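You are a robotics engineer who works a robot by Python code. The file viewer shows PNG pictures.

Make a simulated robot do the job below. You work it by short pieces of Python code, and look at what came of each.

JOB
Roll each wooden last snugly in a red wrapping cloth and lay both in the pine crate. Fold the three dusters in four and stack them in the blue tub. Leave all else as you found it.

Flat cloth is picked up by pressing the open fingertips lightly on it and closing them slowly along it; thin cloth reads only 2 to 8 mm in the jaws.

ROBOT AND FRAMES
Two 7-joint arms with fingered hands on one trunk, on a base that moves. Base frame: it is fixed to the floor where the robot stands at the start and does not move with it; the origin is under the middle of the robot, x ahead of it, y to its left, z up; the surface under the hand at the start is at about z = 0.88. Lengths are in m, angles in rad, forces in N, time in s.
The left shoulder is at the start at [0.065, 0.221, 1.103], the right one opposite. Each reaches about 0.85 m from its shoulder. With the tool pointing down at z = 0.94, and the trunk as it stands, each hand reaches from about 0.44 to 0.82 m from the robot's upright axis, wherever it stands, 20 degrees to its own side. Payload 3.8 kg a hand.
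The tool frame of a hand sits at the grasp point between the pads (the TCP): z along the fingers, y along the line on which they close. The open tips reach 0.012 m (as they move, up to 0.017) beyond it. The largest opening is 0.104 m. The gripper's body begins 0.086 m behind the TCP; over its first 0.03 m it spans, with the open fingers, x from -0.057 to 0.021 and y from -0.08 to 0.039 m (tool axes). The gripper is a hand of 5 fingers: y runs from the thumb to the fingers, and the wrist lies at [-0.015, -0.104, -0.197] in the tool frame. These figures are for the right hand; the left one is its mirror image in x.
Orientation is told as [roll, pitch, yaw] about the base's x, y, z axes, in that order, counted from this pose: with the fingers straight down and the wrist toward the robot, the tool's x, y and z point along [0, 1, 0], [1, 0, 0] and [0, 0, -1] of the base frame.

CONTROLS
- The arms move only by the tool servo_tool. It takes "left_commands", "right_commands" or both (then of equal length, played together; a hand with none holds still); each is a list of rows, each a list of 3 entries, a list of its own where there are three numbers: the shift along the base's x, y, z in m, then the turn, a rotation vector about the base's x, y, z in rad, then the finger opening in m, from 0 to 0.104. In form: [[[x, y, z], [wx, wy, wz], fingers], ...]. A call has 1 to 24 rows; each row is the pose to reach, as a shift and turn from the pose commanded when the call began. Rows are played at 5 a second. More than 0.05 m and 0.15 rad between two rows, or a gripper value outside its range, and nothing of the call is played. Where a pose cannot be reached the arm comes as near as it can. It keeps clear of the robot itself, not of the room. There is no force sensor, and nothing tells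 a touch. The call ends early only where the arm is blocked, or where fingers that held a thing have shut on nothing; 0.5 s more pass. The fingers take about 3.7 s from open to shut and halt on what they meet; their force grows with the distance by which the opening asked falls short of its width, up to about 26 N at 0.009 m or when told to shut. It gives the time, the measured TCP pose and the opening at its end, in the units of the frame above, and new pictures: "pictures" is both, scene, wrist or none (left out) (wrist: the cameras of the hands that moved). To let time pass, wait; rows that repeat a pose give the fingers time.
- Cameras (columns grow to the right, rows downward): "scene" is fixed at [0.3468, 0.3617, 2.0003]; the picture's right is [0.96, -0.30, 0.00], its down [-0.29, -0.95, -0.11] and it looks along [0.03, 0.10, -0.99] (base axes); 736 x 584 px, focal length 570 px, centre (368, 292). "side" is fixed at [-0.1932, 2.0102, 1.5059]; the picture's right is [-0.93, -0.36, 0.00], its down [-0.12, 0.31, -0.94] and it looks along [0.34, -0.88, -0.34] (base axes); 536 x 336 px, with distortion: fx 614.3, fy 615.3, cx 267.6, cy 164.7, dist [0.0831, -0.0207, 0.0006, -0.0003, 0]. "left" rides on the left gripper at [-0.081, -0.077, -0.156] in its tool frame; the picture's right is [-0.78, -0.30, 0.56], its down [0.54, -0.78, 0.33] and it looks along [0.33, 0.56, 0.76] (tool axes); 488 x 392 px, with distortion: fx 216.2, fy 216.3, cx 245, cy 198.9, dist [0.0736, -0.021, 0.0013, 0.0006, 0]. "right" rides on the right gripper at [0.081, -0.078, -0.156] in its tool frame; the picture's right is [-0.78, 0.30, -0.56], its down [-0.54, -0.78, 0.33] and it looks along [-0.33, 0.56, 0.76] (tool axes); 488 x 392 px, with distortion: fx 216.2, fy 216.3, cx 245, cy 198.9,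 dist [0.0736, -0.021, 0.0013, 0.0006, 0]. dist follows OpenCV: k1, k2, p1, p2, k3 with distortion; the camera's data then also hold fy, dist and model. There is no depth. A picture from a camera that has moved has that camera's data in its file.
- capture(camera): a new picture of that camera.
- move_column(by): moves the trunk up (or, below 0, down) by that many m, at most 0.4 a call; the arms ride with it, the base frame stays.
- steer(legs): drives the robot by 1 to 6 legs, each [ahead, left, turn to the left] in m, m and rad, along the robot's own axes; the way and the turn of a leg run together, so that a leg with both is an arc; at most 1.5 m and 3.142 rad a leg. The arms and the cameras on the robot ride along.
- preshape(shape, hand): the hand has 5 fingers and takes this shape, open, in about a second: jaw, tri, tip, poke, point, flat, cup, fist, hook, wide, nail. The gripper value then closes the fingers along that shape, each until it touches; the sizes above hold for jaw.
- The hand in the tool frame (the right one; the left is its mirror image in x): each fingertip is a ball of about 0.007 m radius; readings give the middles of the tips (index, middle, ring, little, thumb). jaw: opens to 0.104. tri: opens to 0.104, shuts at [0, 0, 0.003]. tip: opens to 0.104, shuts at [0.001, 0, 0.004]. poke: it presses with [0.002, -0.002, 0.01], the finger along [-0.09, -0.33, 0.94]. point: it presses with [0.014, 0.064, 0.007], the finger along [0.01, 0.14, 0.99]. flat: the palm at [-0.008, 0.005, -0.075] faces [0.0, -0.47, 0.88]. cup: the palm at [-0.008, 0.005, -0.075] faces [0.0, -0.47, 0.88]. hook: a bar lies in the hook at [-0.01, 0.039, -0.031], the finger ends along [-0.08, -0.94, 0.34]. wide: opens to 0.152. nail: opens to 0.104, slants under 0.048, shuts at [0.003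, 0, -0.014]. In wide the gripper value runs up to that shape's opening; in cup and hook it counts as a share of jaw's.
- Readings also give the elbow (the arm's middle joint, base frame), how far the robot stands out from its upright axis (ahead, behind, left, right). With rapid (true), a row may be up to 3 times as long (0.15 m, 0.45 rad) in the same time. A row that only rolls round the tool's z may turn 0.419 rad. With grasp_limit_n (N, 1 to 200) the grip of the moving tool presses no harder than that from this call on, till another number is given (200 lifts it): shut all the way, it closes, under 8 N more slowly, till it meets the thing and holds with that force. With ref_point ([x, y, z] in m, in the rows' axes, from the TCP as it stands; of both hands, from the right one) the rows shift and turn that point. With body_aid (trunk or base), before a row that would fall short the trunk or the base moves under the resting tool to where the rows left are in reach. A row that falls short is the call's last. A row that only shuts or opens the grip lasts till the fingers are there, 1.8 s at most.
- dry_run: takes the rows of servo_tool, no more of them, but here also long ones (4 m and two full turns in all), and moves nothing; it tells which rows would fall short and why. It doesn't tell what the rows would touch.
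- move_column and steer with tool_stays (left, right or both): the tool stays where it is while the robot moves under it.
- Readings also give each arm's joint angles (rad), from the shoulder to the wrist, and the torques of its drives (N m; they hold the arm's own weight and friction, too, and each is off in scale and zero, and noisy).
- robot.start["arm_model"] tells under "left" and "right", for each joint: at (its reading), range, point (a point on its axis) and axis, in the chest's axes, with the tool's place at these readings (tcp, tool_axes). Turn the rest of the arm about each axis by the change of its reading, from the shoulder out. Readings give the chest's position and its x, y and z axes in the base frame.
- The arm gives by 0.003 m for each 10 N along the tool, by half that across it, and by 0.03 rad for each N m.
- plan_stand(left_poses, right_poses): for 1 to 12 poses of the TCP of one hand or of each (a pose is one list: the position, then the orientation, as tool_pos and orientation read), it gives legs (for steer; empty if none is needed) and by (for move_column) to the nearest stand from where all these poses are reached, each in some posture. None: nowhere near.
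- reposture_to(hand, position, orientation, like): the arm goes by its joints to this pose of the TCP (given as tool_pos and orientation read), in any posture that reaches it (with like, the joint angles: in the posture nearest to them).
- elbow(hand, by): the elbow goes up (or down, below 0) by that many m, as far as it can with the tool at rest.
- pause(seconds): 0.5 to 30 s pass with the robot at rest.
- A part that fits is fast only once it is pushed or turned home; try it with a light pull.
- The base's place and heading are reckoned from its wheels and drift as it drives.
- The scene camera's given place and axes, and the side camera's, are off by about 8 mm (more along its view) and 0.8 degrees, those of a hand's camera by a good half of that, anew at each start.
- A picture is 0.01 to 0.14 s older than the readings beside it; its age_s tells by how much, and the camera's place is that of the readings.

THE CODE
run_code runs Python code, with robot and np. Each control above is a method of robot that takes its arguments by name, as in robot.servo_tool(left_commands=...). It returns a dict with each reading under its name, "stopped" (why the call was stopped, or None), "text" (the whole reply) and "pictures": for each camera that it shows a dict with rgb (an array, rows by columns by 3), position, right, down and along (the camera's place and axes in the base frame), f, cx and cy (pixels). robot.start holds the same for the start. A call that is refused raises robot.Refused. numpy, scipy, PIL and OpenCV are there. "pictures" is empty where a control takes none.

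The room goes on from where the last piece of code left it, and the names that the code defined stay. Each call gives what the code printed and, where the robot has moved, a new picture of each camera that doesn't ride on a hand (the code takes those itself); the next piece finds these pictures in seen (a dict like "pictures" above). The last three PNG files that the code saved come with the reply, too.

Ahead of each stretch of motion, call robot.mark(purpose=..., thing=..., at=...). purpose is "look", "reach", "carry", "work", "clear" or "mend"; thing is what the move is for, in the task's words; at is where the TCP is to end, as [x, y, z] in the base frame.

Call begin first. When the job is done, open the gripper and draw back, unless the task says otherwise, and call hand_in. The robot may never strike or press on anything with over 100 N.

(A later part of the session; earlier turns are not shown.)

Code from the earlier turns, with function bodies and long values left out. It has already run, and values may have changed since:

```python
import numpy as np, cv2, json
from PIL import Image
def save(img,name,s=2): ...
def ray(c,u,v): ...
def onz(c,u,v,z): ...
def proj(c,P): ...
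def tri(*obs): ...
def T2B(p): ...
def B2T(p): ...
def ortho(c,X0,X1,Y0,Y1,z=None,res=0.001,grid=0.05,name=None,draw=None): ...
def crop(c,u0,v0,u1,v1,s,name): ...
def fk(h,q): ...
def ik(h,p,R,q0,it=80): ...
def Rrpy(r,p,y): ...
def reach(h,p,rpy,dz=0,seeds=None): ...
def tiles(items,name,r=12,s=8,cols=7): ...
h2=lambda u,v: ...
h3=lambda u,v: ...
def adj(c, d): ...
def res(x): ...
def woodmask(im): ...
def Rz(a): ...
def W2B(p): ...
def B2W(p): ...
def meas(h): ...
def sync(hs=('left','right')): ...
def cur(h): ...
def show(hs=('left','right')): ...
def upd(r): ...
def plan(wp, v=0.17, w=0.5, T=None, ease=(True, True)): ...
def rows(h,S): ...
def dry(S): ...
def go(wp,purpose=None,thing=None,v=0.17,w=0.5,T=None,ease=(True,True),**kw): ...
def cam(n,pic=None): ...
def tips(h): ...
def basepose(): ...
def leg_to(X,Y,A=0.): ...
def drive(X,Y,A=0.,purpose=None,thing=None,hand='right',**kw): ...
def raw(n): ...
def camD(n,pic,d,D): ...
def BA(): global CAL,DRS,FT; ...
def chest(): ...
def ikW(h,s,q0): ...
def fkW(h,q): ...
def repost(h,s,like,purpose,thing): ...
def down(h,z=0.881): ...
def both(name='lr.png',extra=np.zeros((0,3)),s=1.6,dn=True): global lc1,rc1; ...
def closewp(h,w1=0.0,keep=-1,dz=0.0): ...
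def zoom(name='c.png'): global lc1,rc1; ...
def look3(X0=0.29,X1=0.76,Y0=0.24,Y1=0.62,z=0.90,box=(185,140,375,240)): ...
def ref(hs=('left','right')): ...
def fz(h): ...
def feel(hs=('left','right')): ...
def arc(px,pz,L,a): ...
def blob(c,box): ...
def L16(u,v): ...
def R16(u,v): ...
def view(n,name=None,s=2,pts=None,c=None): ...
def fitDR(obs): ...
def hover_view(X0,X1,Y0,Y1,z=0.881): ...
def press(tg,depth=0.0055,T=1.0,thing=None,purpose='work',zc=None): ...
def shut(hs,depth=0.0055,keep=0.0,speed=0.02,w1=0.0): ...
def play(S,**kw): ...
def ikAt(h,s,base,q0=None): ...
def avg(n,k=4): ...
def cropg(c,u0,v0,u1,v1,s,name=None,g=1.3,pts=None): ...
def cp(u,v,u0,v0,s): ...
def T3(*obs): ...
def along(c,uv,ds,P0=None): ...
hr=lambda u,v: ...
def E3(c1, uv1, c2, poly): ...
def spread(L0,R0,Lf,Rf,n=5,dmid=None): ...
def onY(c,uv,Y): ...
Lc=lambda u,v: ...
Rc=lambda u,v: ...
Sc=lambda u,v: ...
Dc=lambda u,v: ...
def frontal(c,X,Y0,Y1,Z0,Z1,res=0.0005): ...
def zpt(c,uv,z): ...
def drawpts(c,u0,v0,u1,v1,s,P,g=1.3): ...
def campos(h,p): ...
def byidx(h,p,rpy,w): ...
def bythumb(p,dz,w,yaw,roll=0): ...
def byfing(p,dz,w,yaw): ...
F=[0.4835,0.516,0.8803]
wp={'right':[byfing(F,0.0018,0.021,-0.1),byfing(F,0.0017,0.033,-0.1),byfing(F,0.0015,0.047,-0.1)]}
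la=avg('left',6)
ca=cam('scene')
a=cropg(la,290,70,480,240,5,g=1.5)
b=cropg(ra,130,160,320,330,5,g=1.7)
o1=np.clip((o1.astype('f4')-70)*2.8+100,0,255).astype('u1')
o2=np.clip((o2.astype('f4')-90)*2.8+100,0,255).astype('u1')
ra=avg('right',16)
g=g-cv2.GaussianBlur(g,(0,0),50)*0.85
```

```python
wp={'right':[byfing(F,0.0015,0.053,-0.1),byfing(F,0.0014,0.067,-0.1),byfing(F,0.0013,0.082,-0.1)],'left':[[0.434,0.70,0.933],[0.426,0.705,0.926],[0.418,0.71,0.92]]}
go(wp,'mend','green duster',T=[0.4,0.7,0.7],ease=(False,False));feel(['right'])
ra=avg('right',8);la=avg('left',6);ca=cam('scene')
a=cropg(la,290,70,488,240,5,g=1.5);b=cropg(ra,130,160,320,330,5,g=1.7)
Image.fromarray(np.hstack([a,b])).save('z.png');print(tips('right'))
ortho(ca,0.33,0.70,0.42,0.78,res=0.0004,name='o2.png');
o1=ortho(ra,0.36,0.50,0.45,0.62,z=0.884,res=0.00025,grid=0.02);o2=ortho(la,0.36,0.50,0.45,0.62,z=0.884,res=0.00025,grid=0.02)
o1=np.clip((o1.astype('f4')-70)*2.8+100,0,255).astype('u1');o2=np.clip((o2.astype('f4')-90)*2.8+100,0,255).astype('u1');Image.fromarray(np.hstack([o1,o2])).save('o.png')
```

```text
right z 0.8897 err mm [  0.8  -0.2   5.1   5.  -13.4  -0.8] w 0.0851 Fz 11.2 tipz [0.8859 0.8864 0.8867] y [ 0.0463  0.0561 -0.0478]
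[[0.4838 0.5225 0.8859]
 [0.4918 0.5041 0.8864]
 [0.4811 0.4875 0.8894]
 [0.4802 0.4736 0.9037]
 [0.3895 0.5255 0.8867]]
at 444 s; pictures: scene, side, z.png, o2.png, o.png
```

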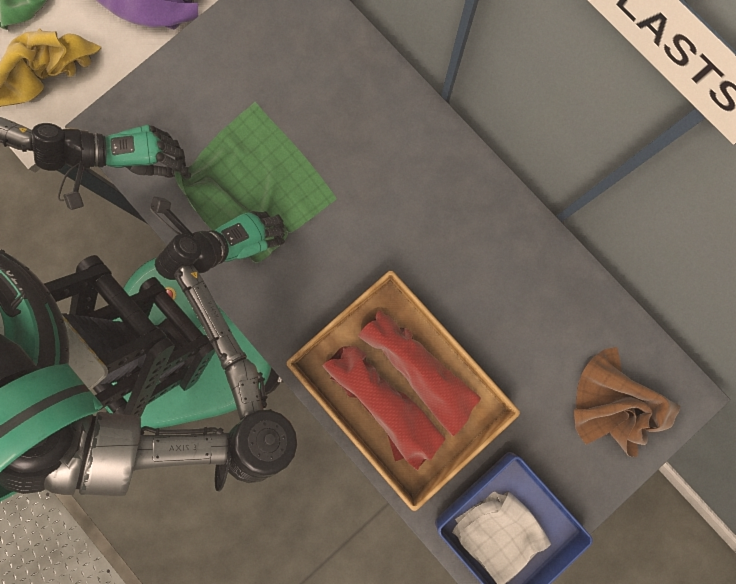

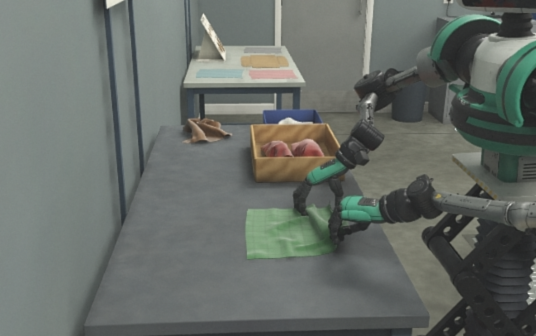

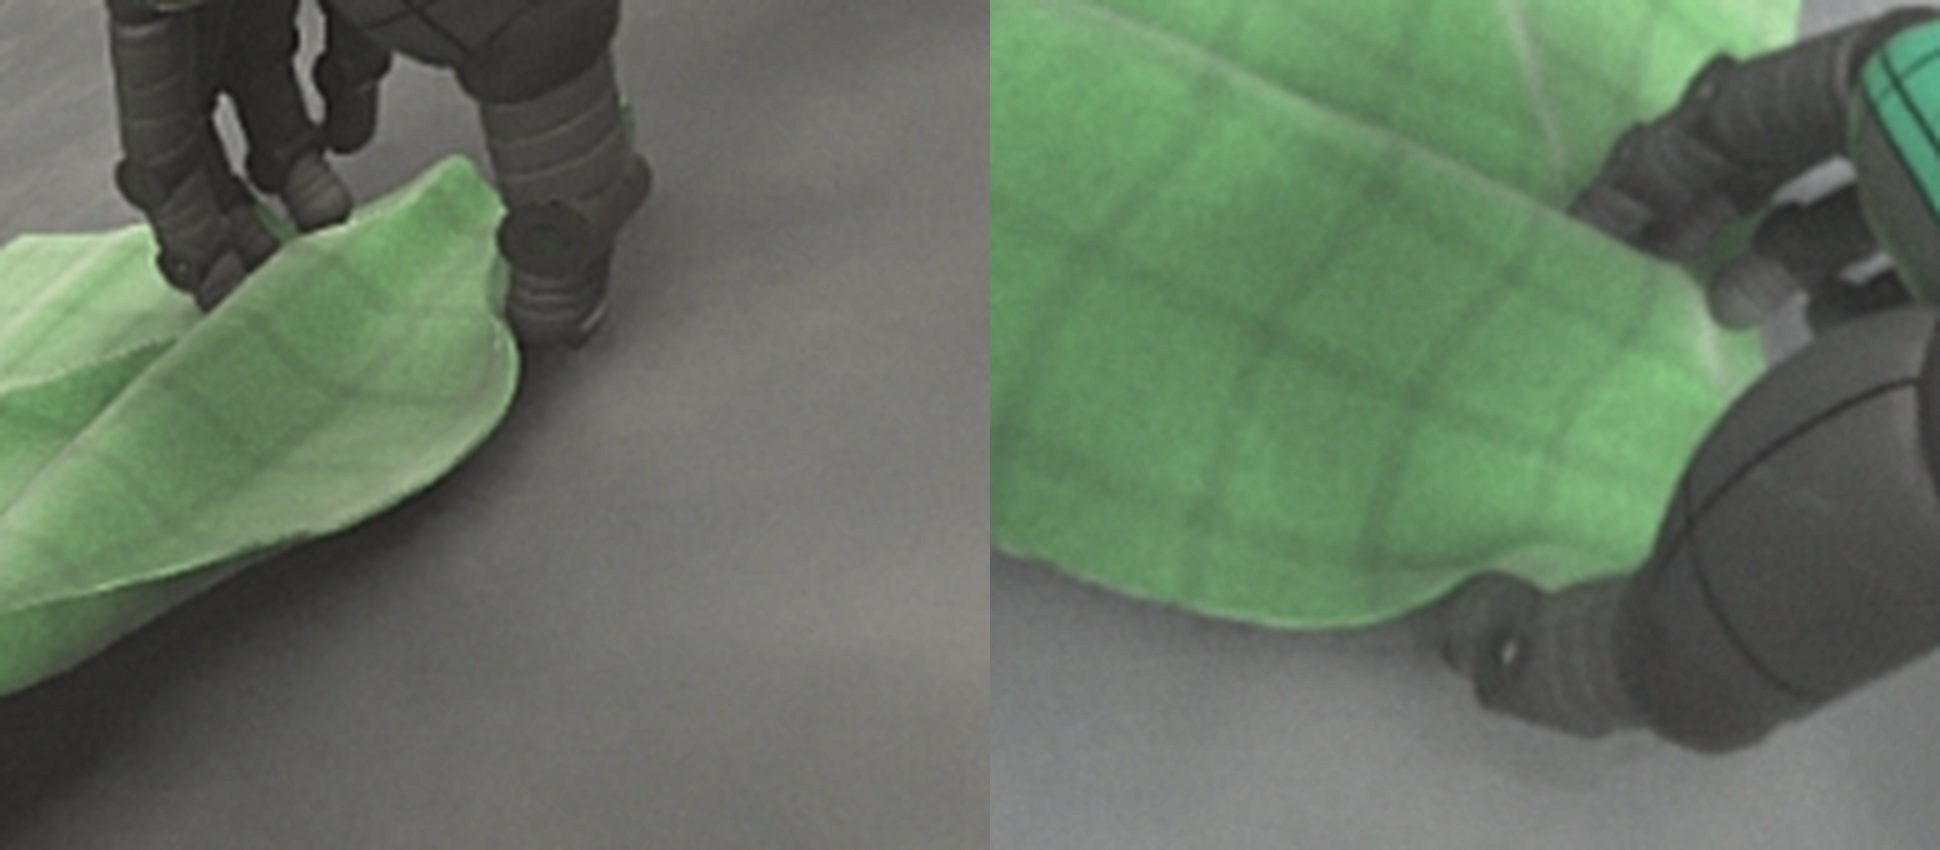

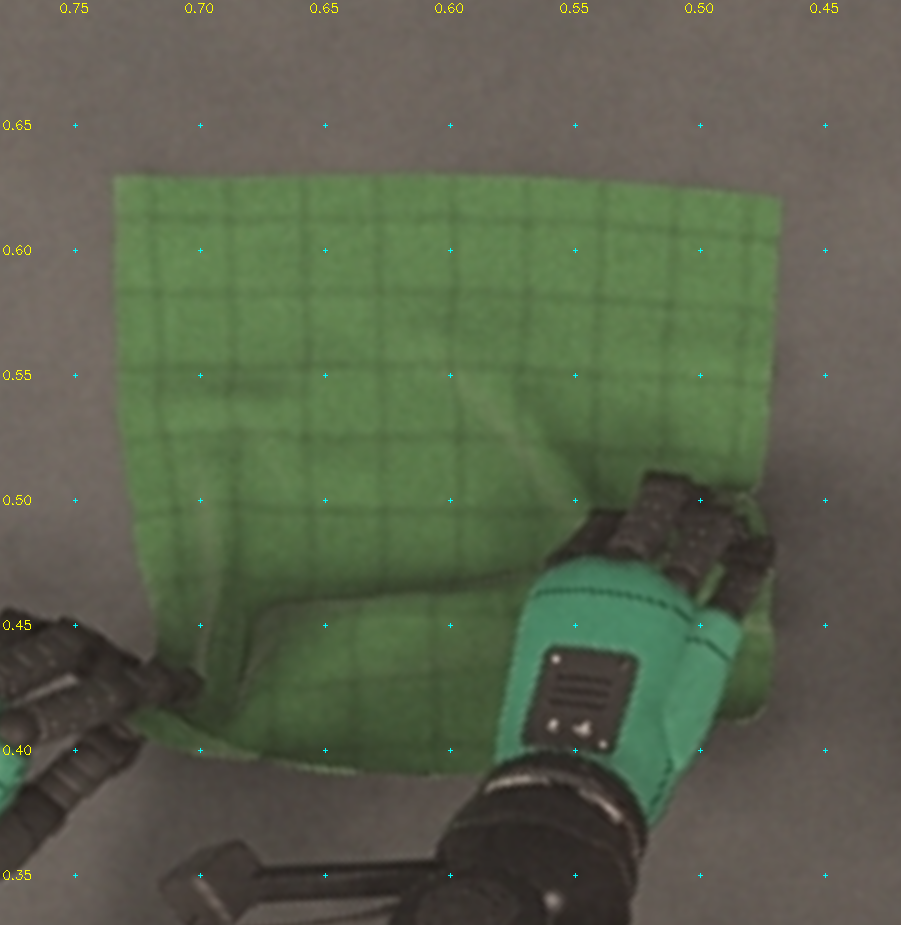

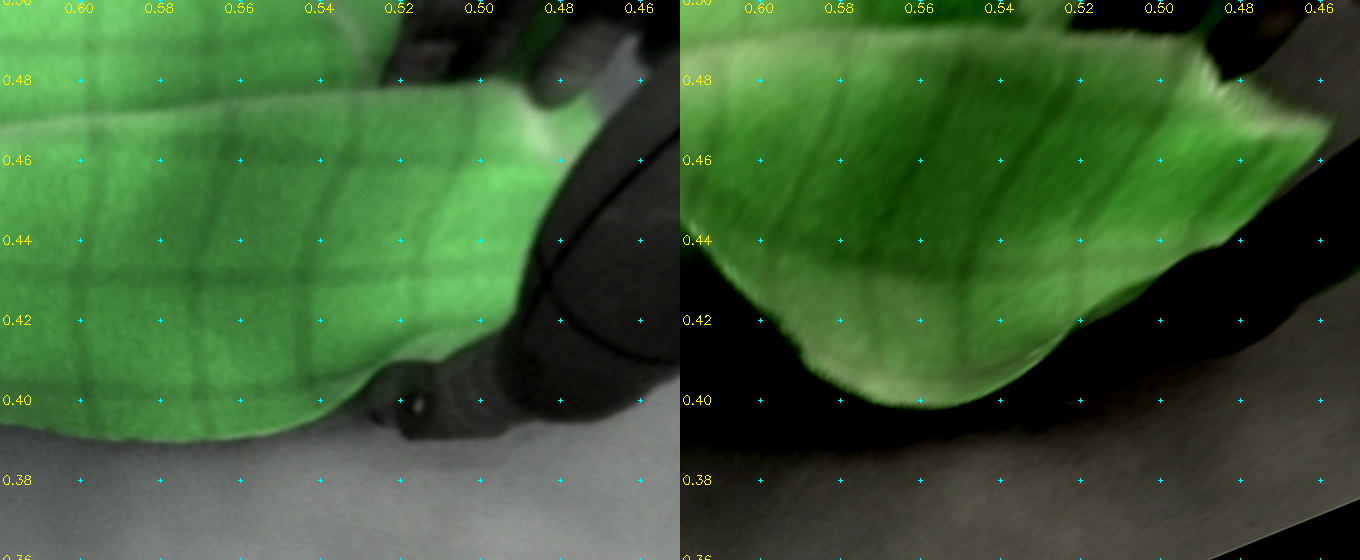

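```python
sa=avg('side',6);ca=avg('scene',6)
cropg(sa,280,180,370,250,11,'z2.png');cropg(ca,200,200,310,290,9,'z3.png');cropg(la,340,60,460,170,8,'z.png',g=1.6)
```

```text
at 444 s; pictures: z2.png, z3.png, z.png
```

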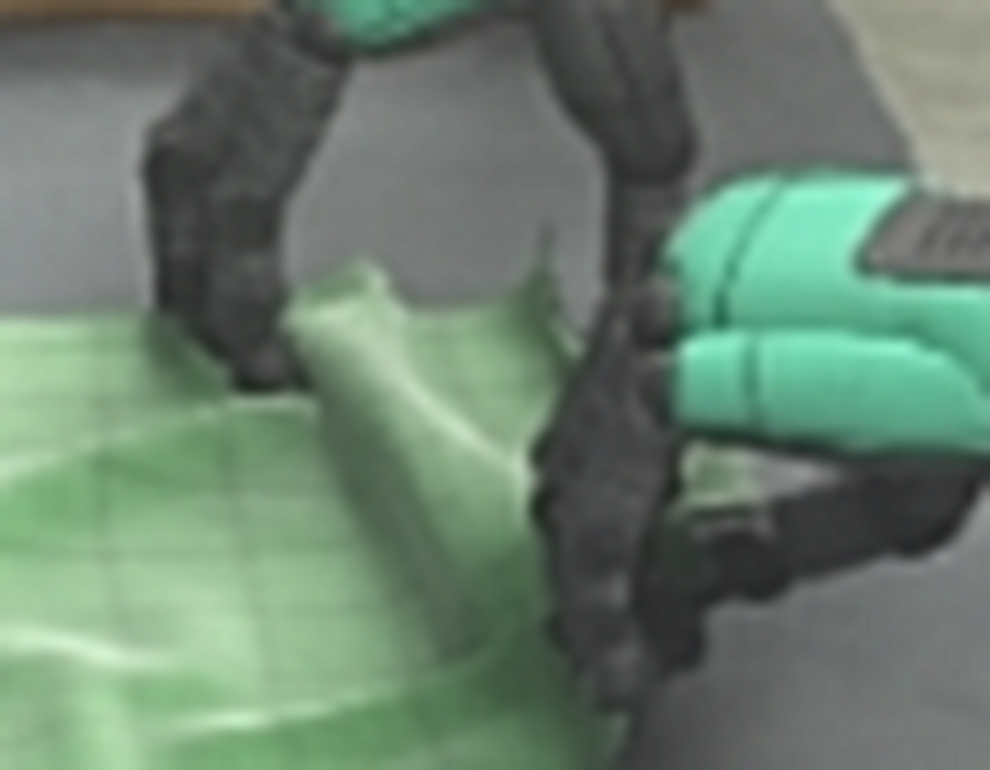

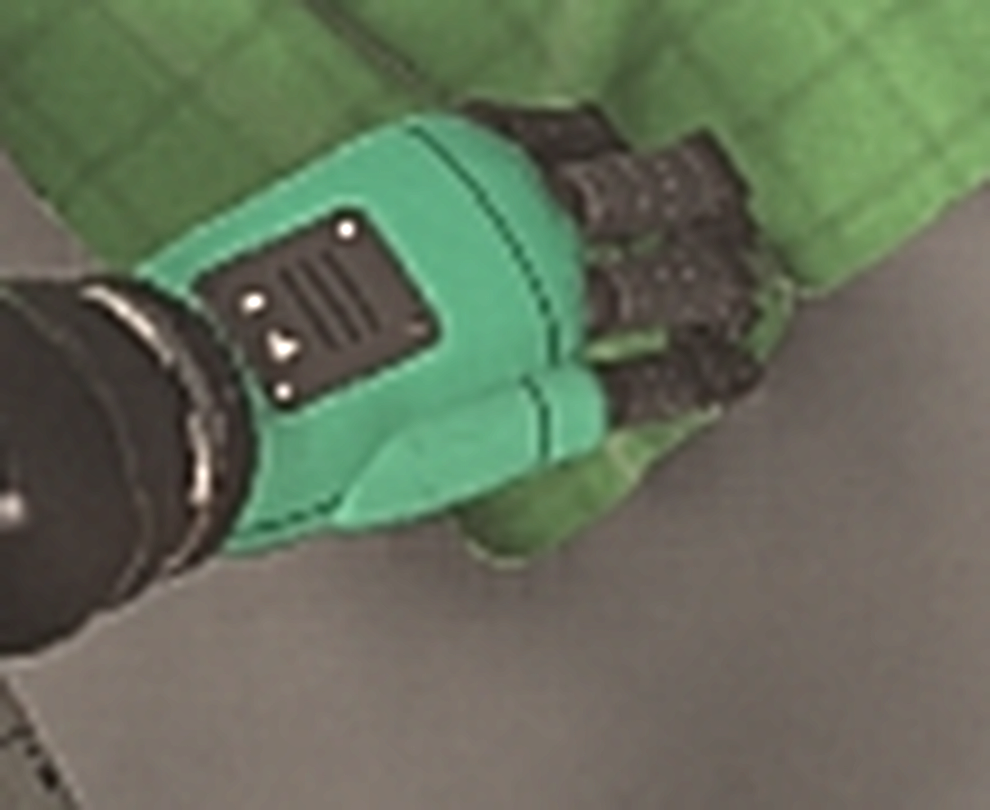

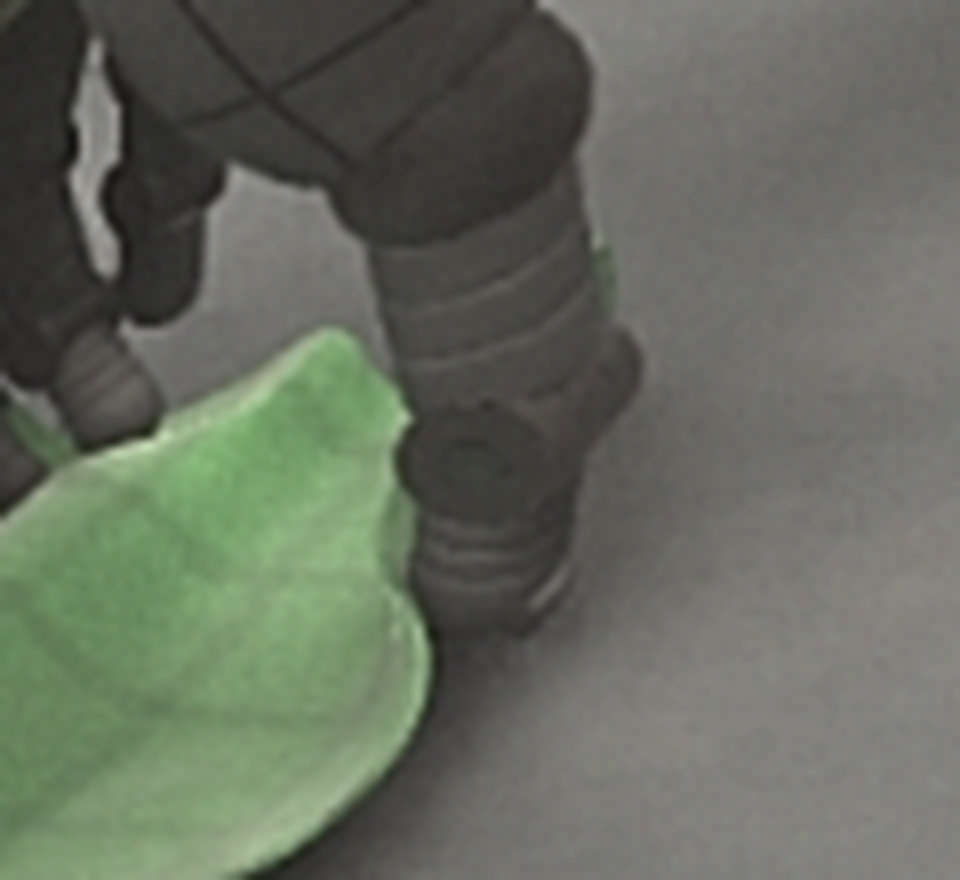

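```python
print('corner',T3((sa,cp(548,225,280,180,11)),(la,cp(600,240,340,60,8))))
wp={'right':[bythumb([0.389,0.524,0.888],-0.014,0.084,-0.1),bythumb([0.391,0.510,0.8885],-0.022,0.066,-0.05),bythumb([0.393,0.499,0.8885],-0.016,0.042,0.0)]}
print(np.round(wp['right'],4))
S=plan(wp,T=[0.6,0.7,0.9]);r=dry(S)
if 'every row' in r['text']:
    go(wp,'reach','green duster',T=[0.6,0.7,0.9])
ra=avg('right',6);la=avg('left',6);ca=cam('scene');sa=avg('side',3)
a=cropg(la,290,50,488,220,5,g=1.5);b=cropg(ra,130,160,320,330,5,g=1.7)
Image.fromarray(np.hstack([a,b])).save('z.png');print(tips('right'))
ortho(ca,0.33,0.70,0.42,0.78,res=0.0004,name='o2.png');cropg(sa,280,180,370,250,11,'z2.png');
```

```text
corner (array([0.4139, 0.4826, 0.9057]), array([0.0001, 0.0001]))
[[ 0.4378  0.5191  0.8984  0.     -0.1419 -0.1     0.084 ]
 [ 0.4295  0.5081  0.9029  0.     -0.2751 -0.05    0.066 ]
 [ 0.4199  0.499   0.8999  0.     -0.2845  0.      0.042 ]]
DRY 11 every row is in reach
right fingertips at the last pose, as now bent (base frame): [[0.21, 0.628, 0.907], [0.225, 0.616, 0.91], [0.223, 0.597, 0.911], [0.228, 0.582, 0.923], [0.144, 0.592, 0.886]]
[[0.4452 0.5041 0.9034]
 [0.448  0.4869 0.9044]
 [0.4428 0.471  0.9066]
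 [0.4419 0.4562 0.9195]
 [0.3969 0.4978 0.8908]]
at 447 s; pictures: scene, side, z.png, o2.png, z2.png
```

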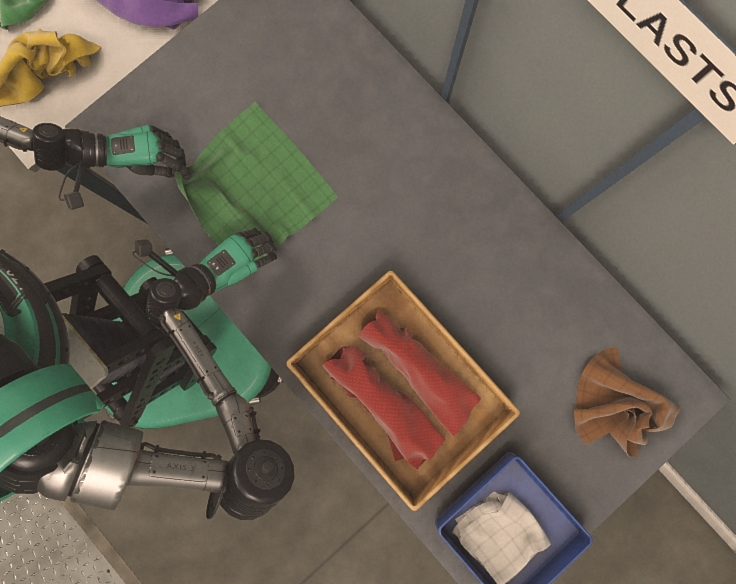

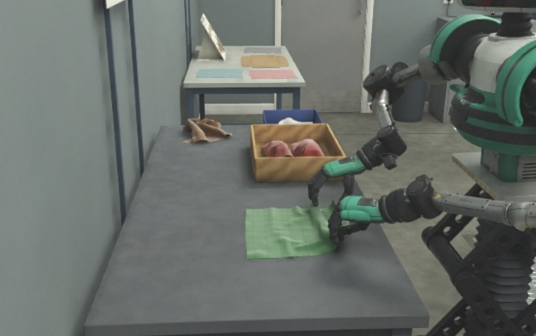

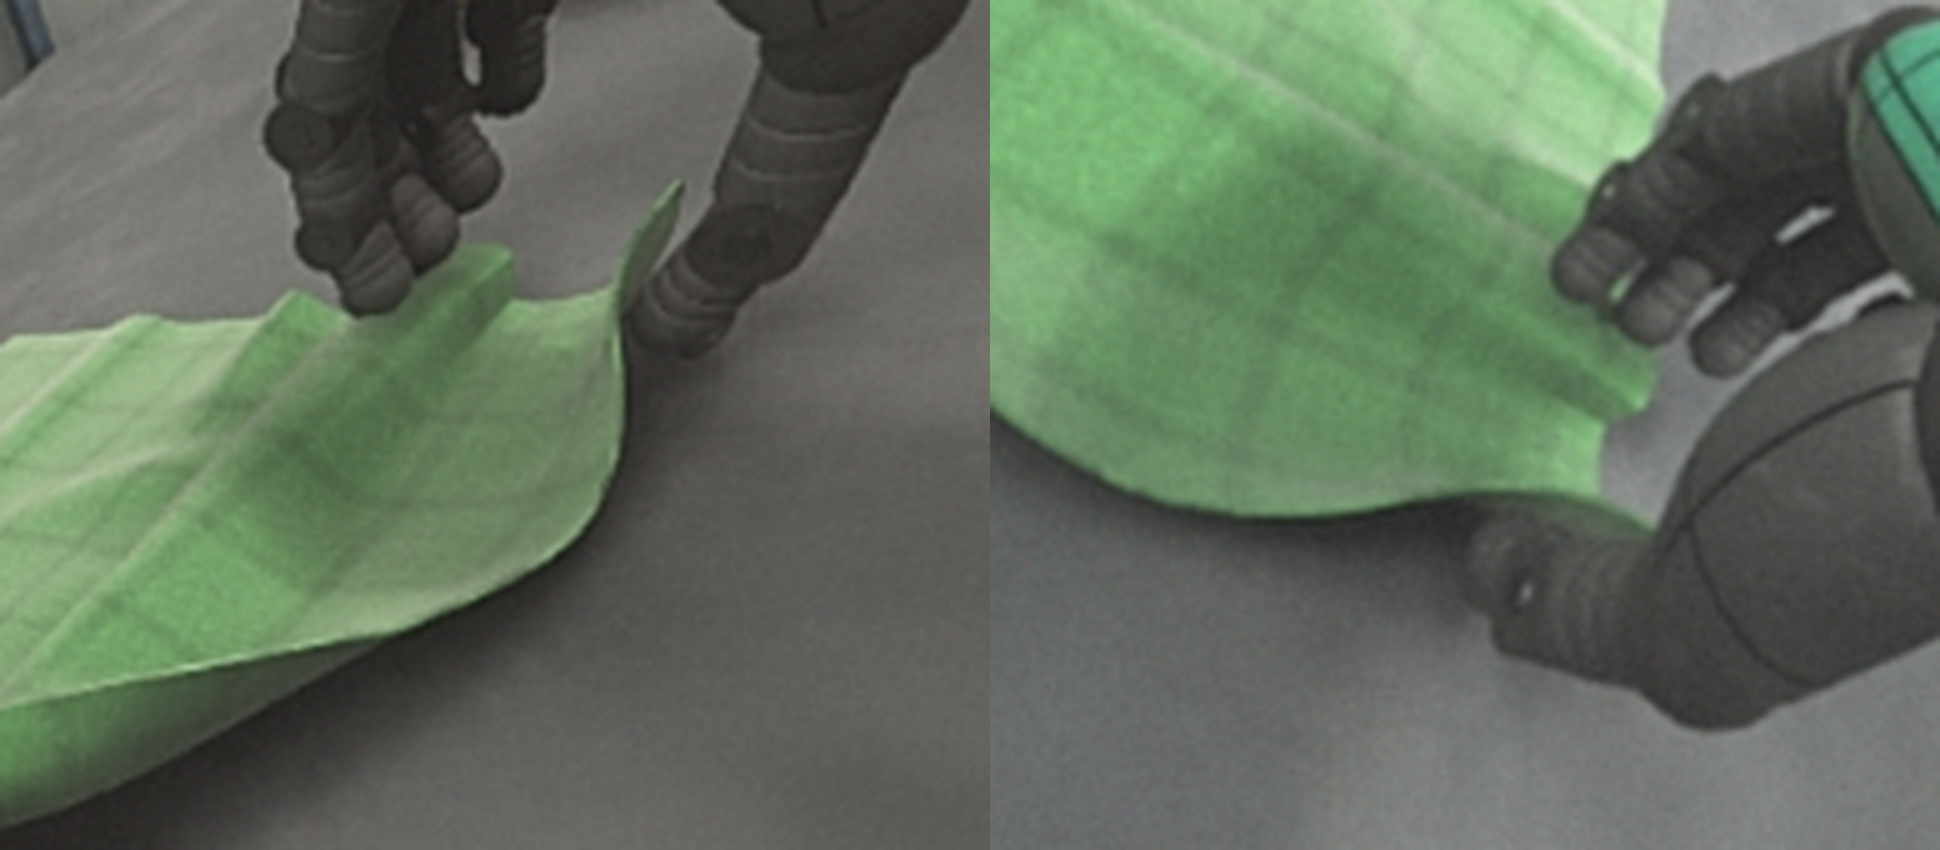

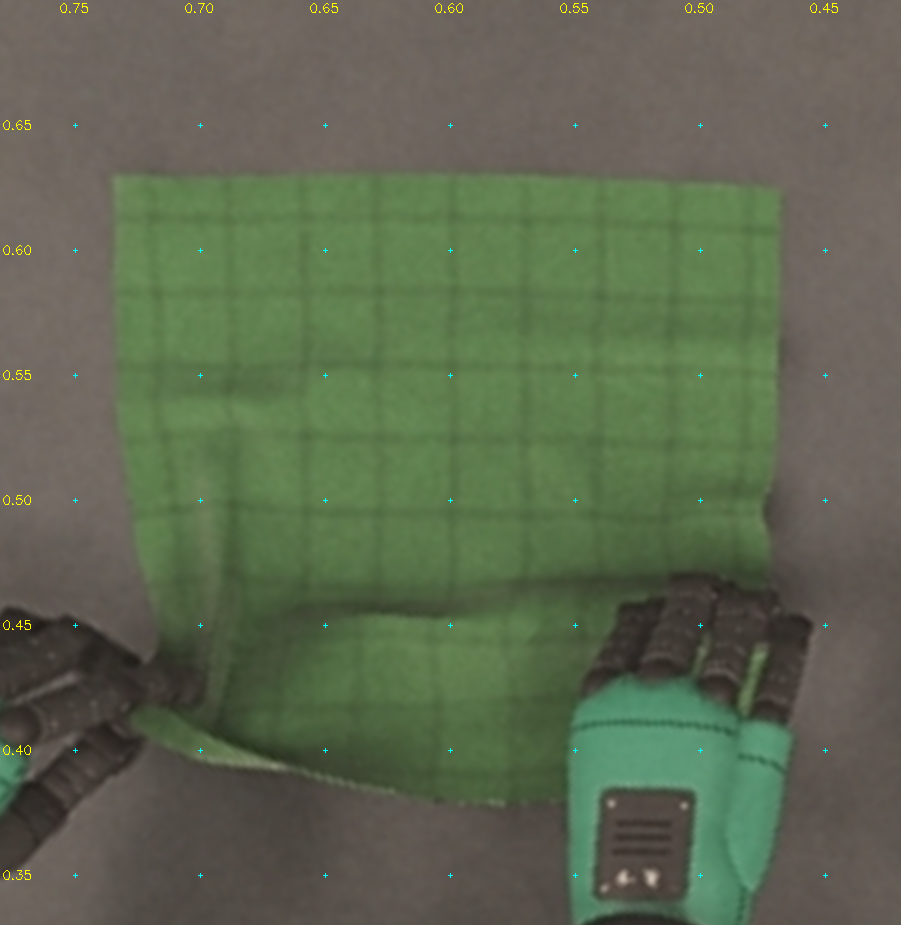

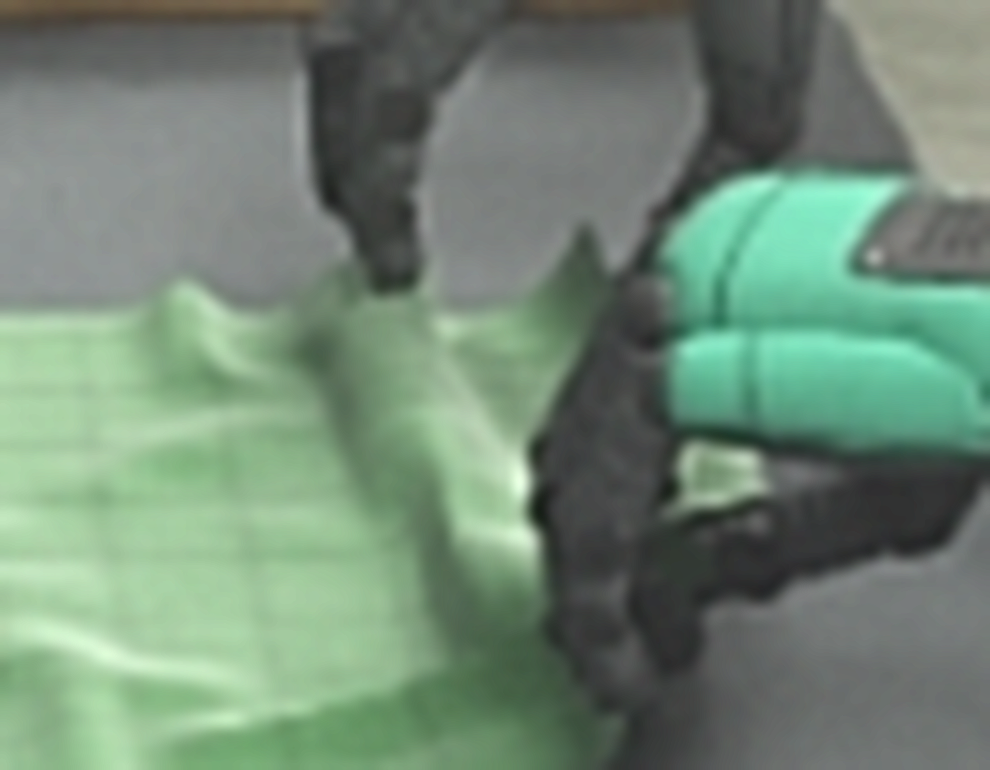

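```python
wp={'right':[bythumb([0.394,0.498,0.888],-0.006,0.027,0.0),bythumb([0.395,0.497,0.8855],0.0,0.019,0.0),bythumb([0.396,0.497,0.8865],-0.001,0.0,0.0)]}
print(np.round(wp['right'],4))
go(wp,'reach','green duster',T=[0.7,0.6,1.1])
ra=avg('right',4);la=avg('left',4);ca=cam('scene')
a=cropg(la,290,50,488,220,5,g=1.5);b=cropg(ra,130,160,320,330,5,g=1.7)
Image.fromarray(np.hstack([a,b])).save('z.png');print(tips('right'));show()
ortho(ca,0.33,0.70,0.42,0.78,res=0.0004,name='o2.png');
```

```text
[[ 0.4148  0.498   0.8944  0.     -0.1433  0.      0.027 ]
 [ 0.4125  0.497   0.8889  0.      0.      0.      0.019 ]
 [ 0.4038  0.497   0.8904  0.     -0.0667  0.      0.    ]]
[[0.4154 0.5004 0.8884]
 [0.4123 0.4846 0.8878]
 [0.4108 0.4682 0.889 ]
 [0.4123 0.4527 0.9026]
 [0.4065 0.4958 0.8911]]
t 449.6 stopped None base [-0.214, 0.5452, 0.45] chest [-0.2303, 0.5378, 1.258]
left [ 0.4177  0.7097  0.9199 -0.148  -0.422  -0.4548] cmd [ 0.418  0.71   0.92  -0.15  -0.42  -0.45   0.   ] w 0.0016 
   q [0.41, 1.213, -1.073, 2.318, -0.089, -0.515, 1.257] tau [7.5, 4.83, 5.77, 4.84, -0.5, 0.44, 0.06] elb [0.1053 1.0902 1.1429]
right [ 0.404   0.4959  0.8899 -0.002  -0.063  -0.0008] cmd [ 0.4038  0.497   0.8904  0.     -0.0667  0.      0.    ] w 0.0057 
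   q [0.942, 0.96, -1.564, 2.337, 0.195, -1.401, 1.55] tau [10.79, 2.19, 4.6, 4.53, -0.7, 0.06, -0.14] elb [0.2223 0.1638 1.137 ]
at 450 s; pictures: scene, side, z.png, o2.png
```

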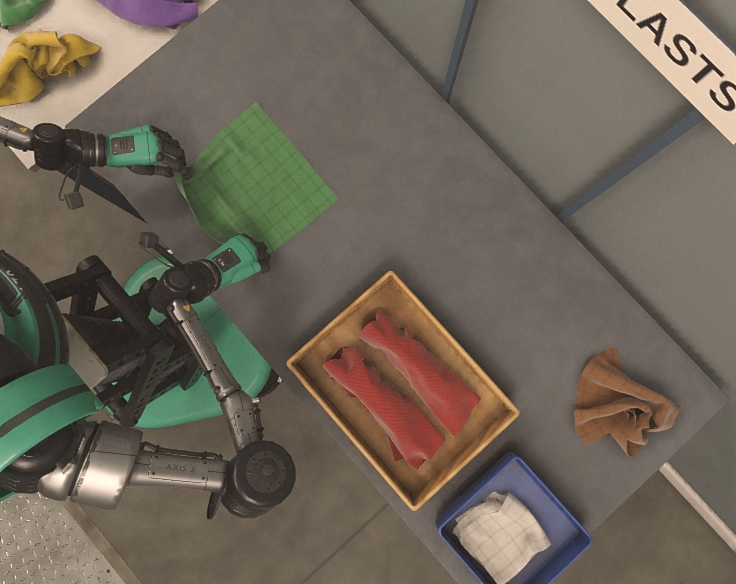

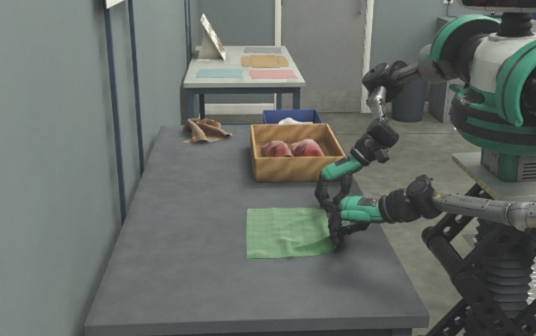

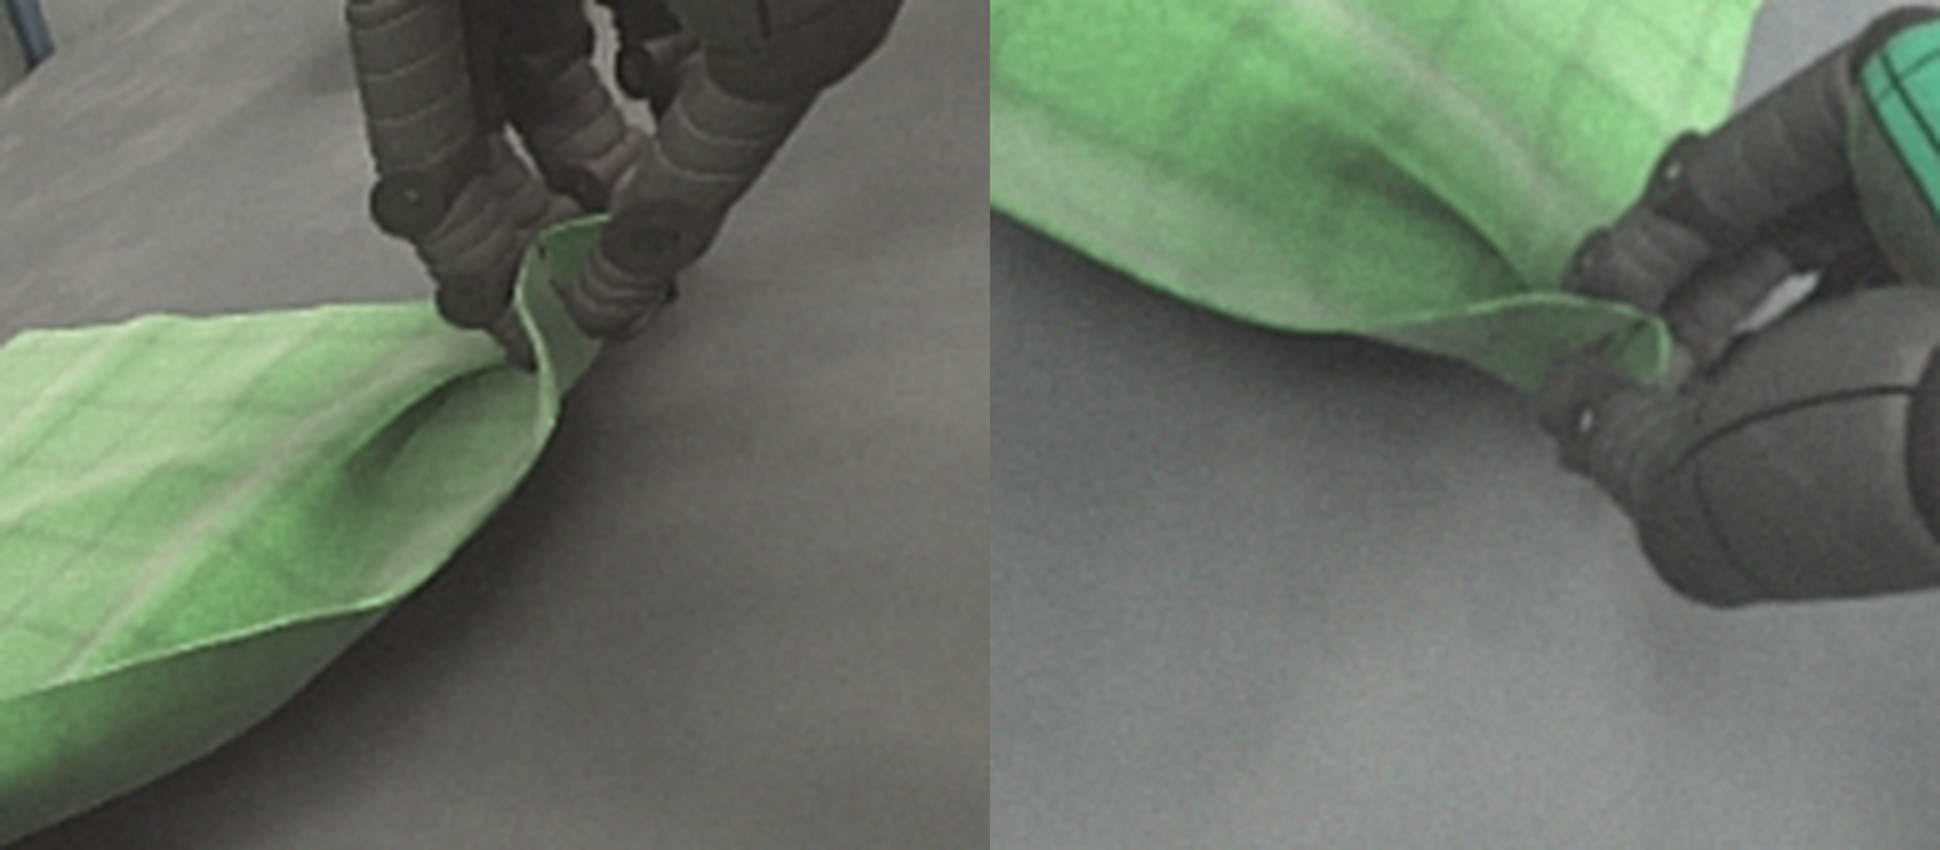

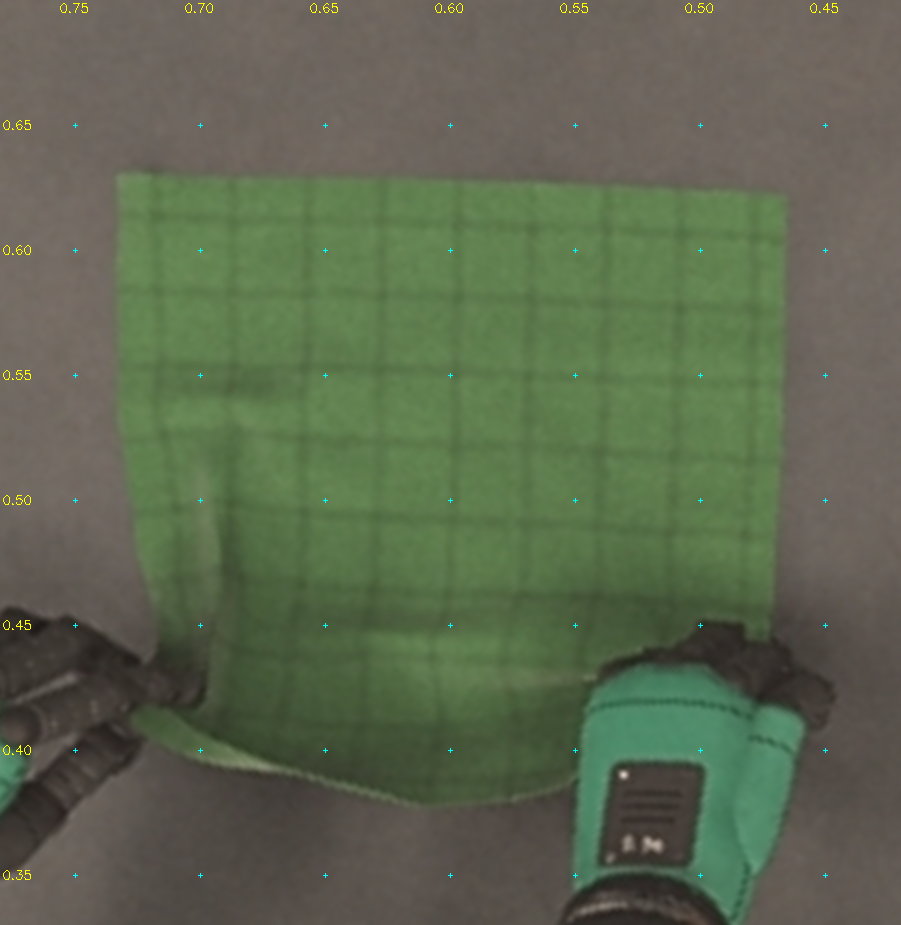

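```python
Lp=[(0.425,0.945,-0.3),(0.458,0.98,-0.15),(0.497,0.993,0.0),(0.54,0.955,0.15),(0.585,0.918,0.28)]
Rp=[(0.412,0.935,-0.05),(0.45,0.98,0.0),(0.492,0.998,0.08),(0.537,0.958,0.2),(0.585,0.918,0.3)]
yl=[-0.38,-0.28,-0.2,-0.15,-0.12]
wp={'left':[[x,0.713,z,-0.08,p,yl[i]] for i,(x,z,p) in enumerate(Lp)],'right':[[x,0.492,z,0.05,p,0.05] for x,z,p in Rp]}
S=plan(wp,v=0.11);r=dry(S)
if 'every row' in r['text']:
    go(wp,'work','green duster',v=0.11)
both('lr.png',s=2,dn=False);ca=cam('scene');sa=avg('side',3);show()
ortho(ca,0.40,0.72,0.42,0.78,res=0.0004,name='o2.png');cropg(sa,210,170,340,270,8,'z2.png');
```

```text
DRY 13 every row is in reach
left fingertips at the last pose, as now bent (base frame): [[0.254, 0.863, 0.91], [0.235, 0.88, 0.919], [0.232, 0.897, 0.916], [0.233, 0.913, 0.925], [0.245, 0.865, 0.92]]
right fingertips at the last pose, as now bent (base frame): [[0.336, 0.677, 0.911], [0.341, 0.661, 0.913], [0.347, 0.646, 0.914], [0.36, 0.634, 0.925], [0.332, 0.669, 0.918]]
t 453.0 stopped None base [-0.2141, 0.5452, 0.45] chest [-0.2305, 0.5376, 1.2584]
left [ 0.5852  0.7125  0.9186 -0.077   0.281  -0.1218] cmd [ 0.585  0.713  0.918 -0.08   0.28  -0.12   0.   ] w 0.0016 
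   q [1.058, 0.517, -1.114, 1.419, 0.909, -1.307, 0.674] tau [16.79, 1.05, 6.92, 3.47, -0.25, 0.44, 0.13] elb [0.2843 0.9516 1.127 ]
right [0.5846 0.4908 0.9184 0.049  0.296  0.0492] cmd [0.585 0.492 0.918 0.05  0.3   0.05  0.   ] w 0.0019 
   q [1.22, 0.635, -1.361, 1.477, 1.028, -1.243, 0.864] tau [17.34, 1.22, 6.79, 2.71, -0.43, 0.64, -0.11] elb [0.306  0.2381 1.1659]
at 454 s; pictures: scene, side, lr.png, o2.png, z2.png
```

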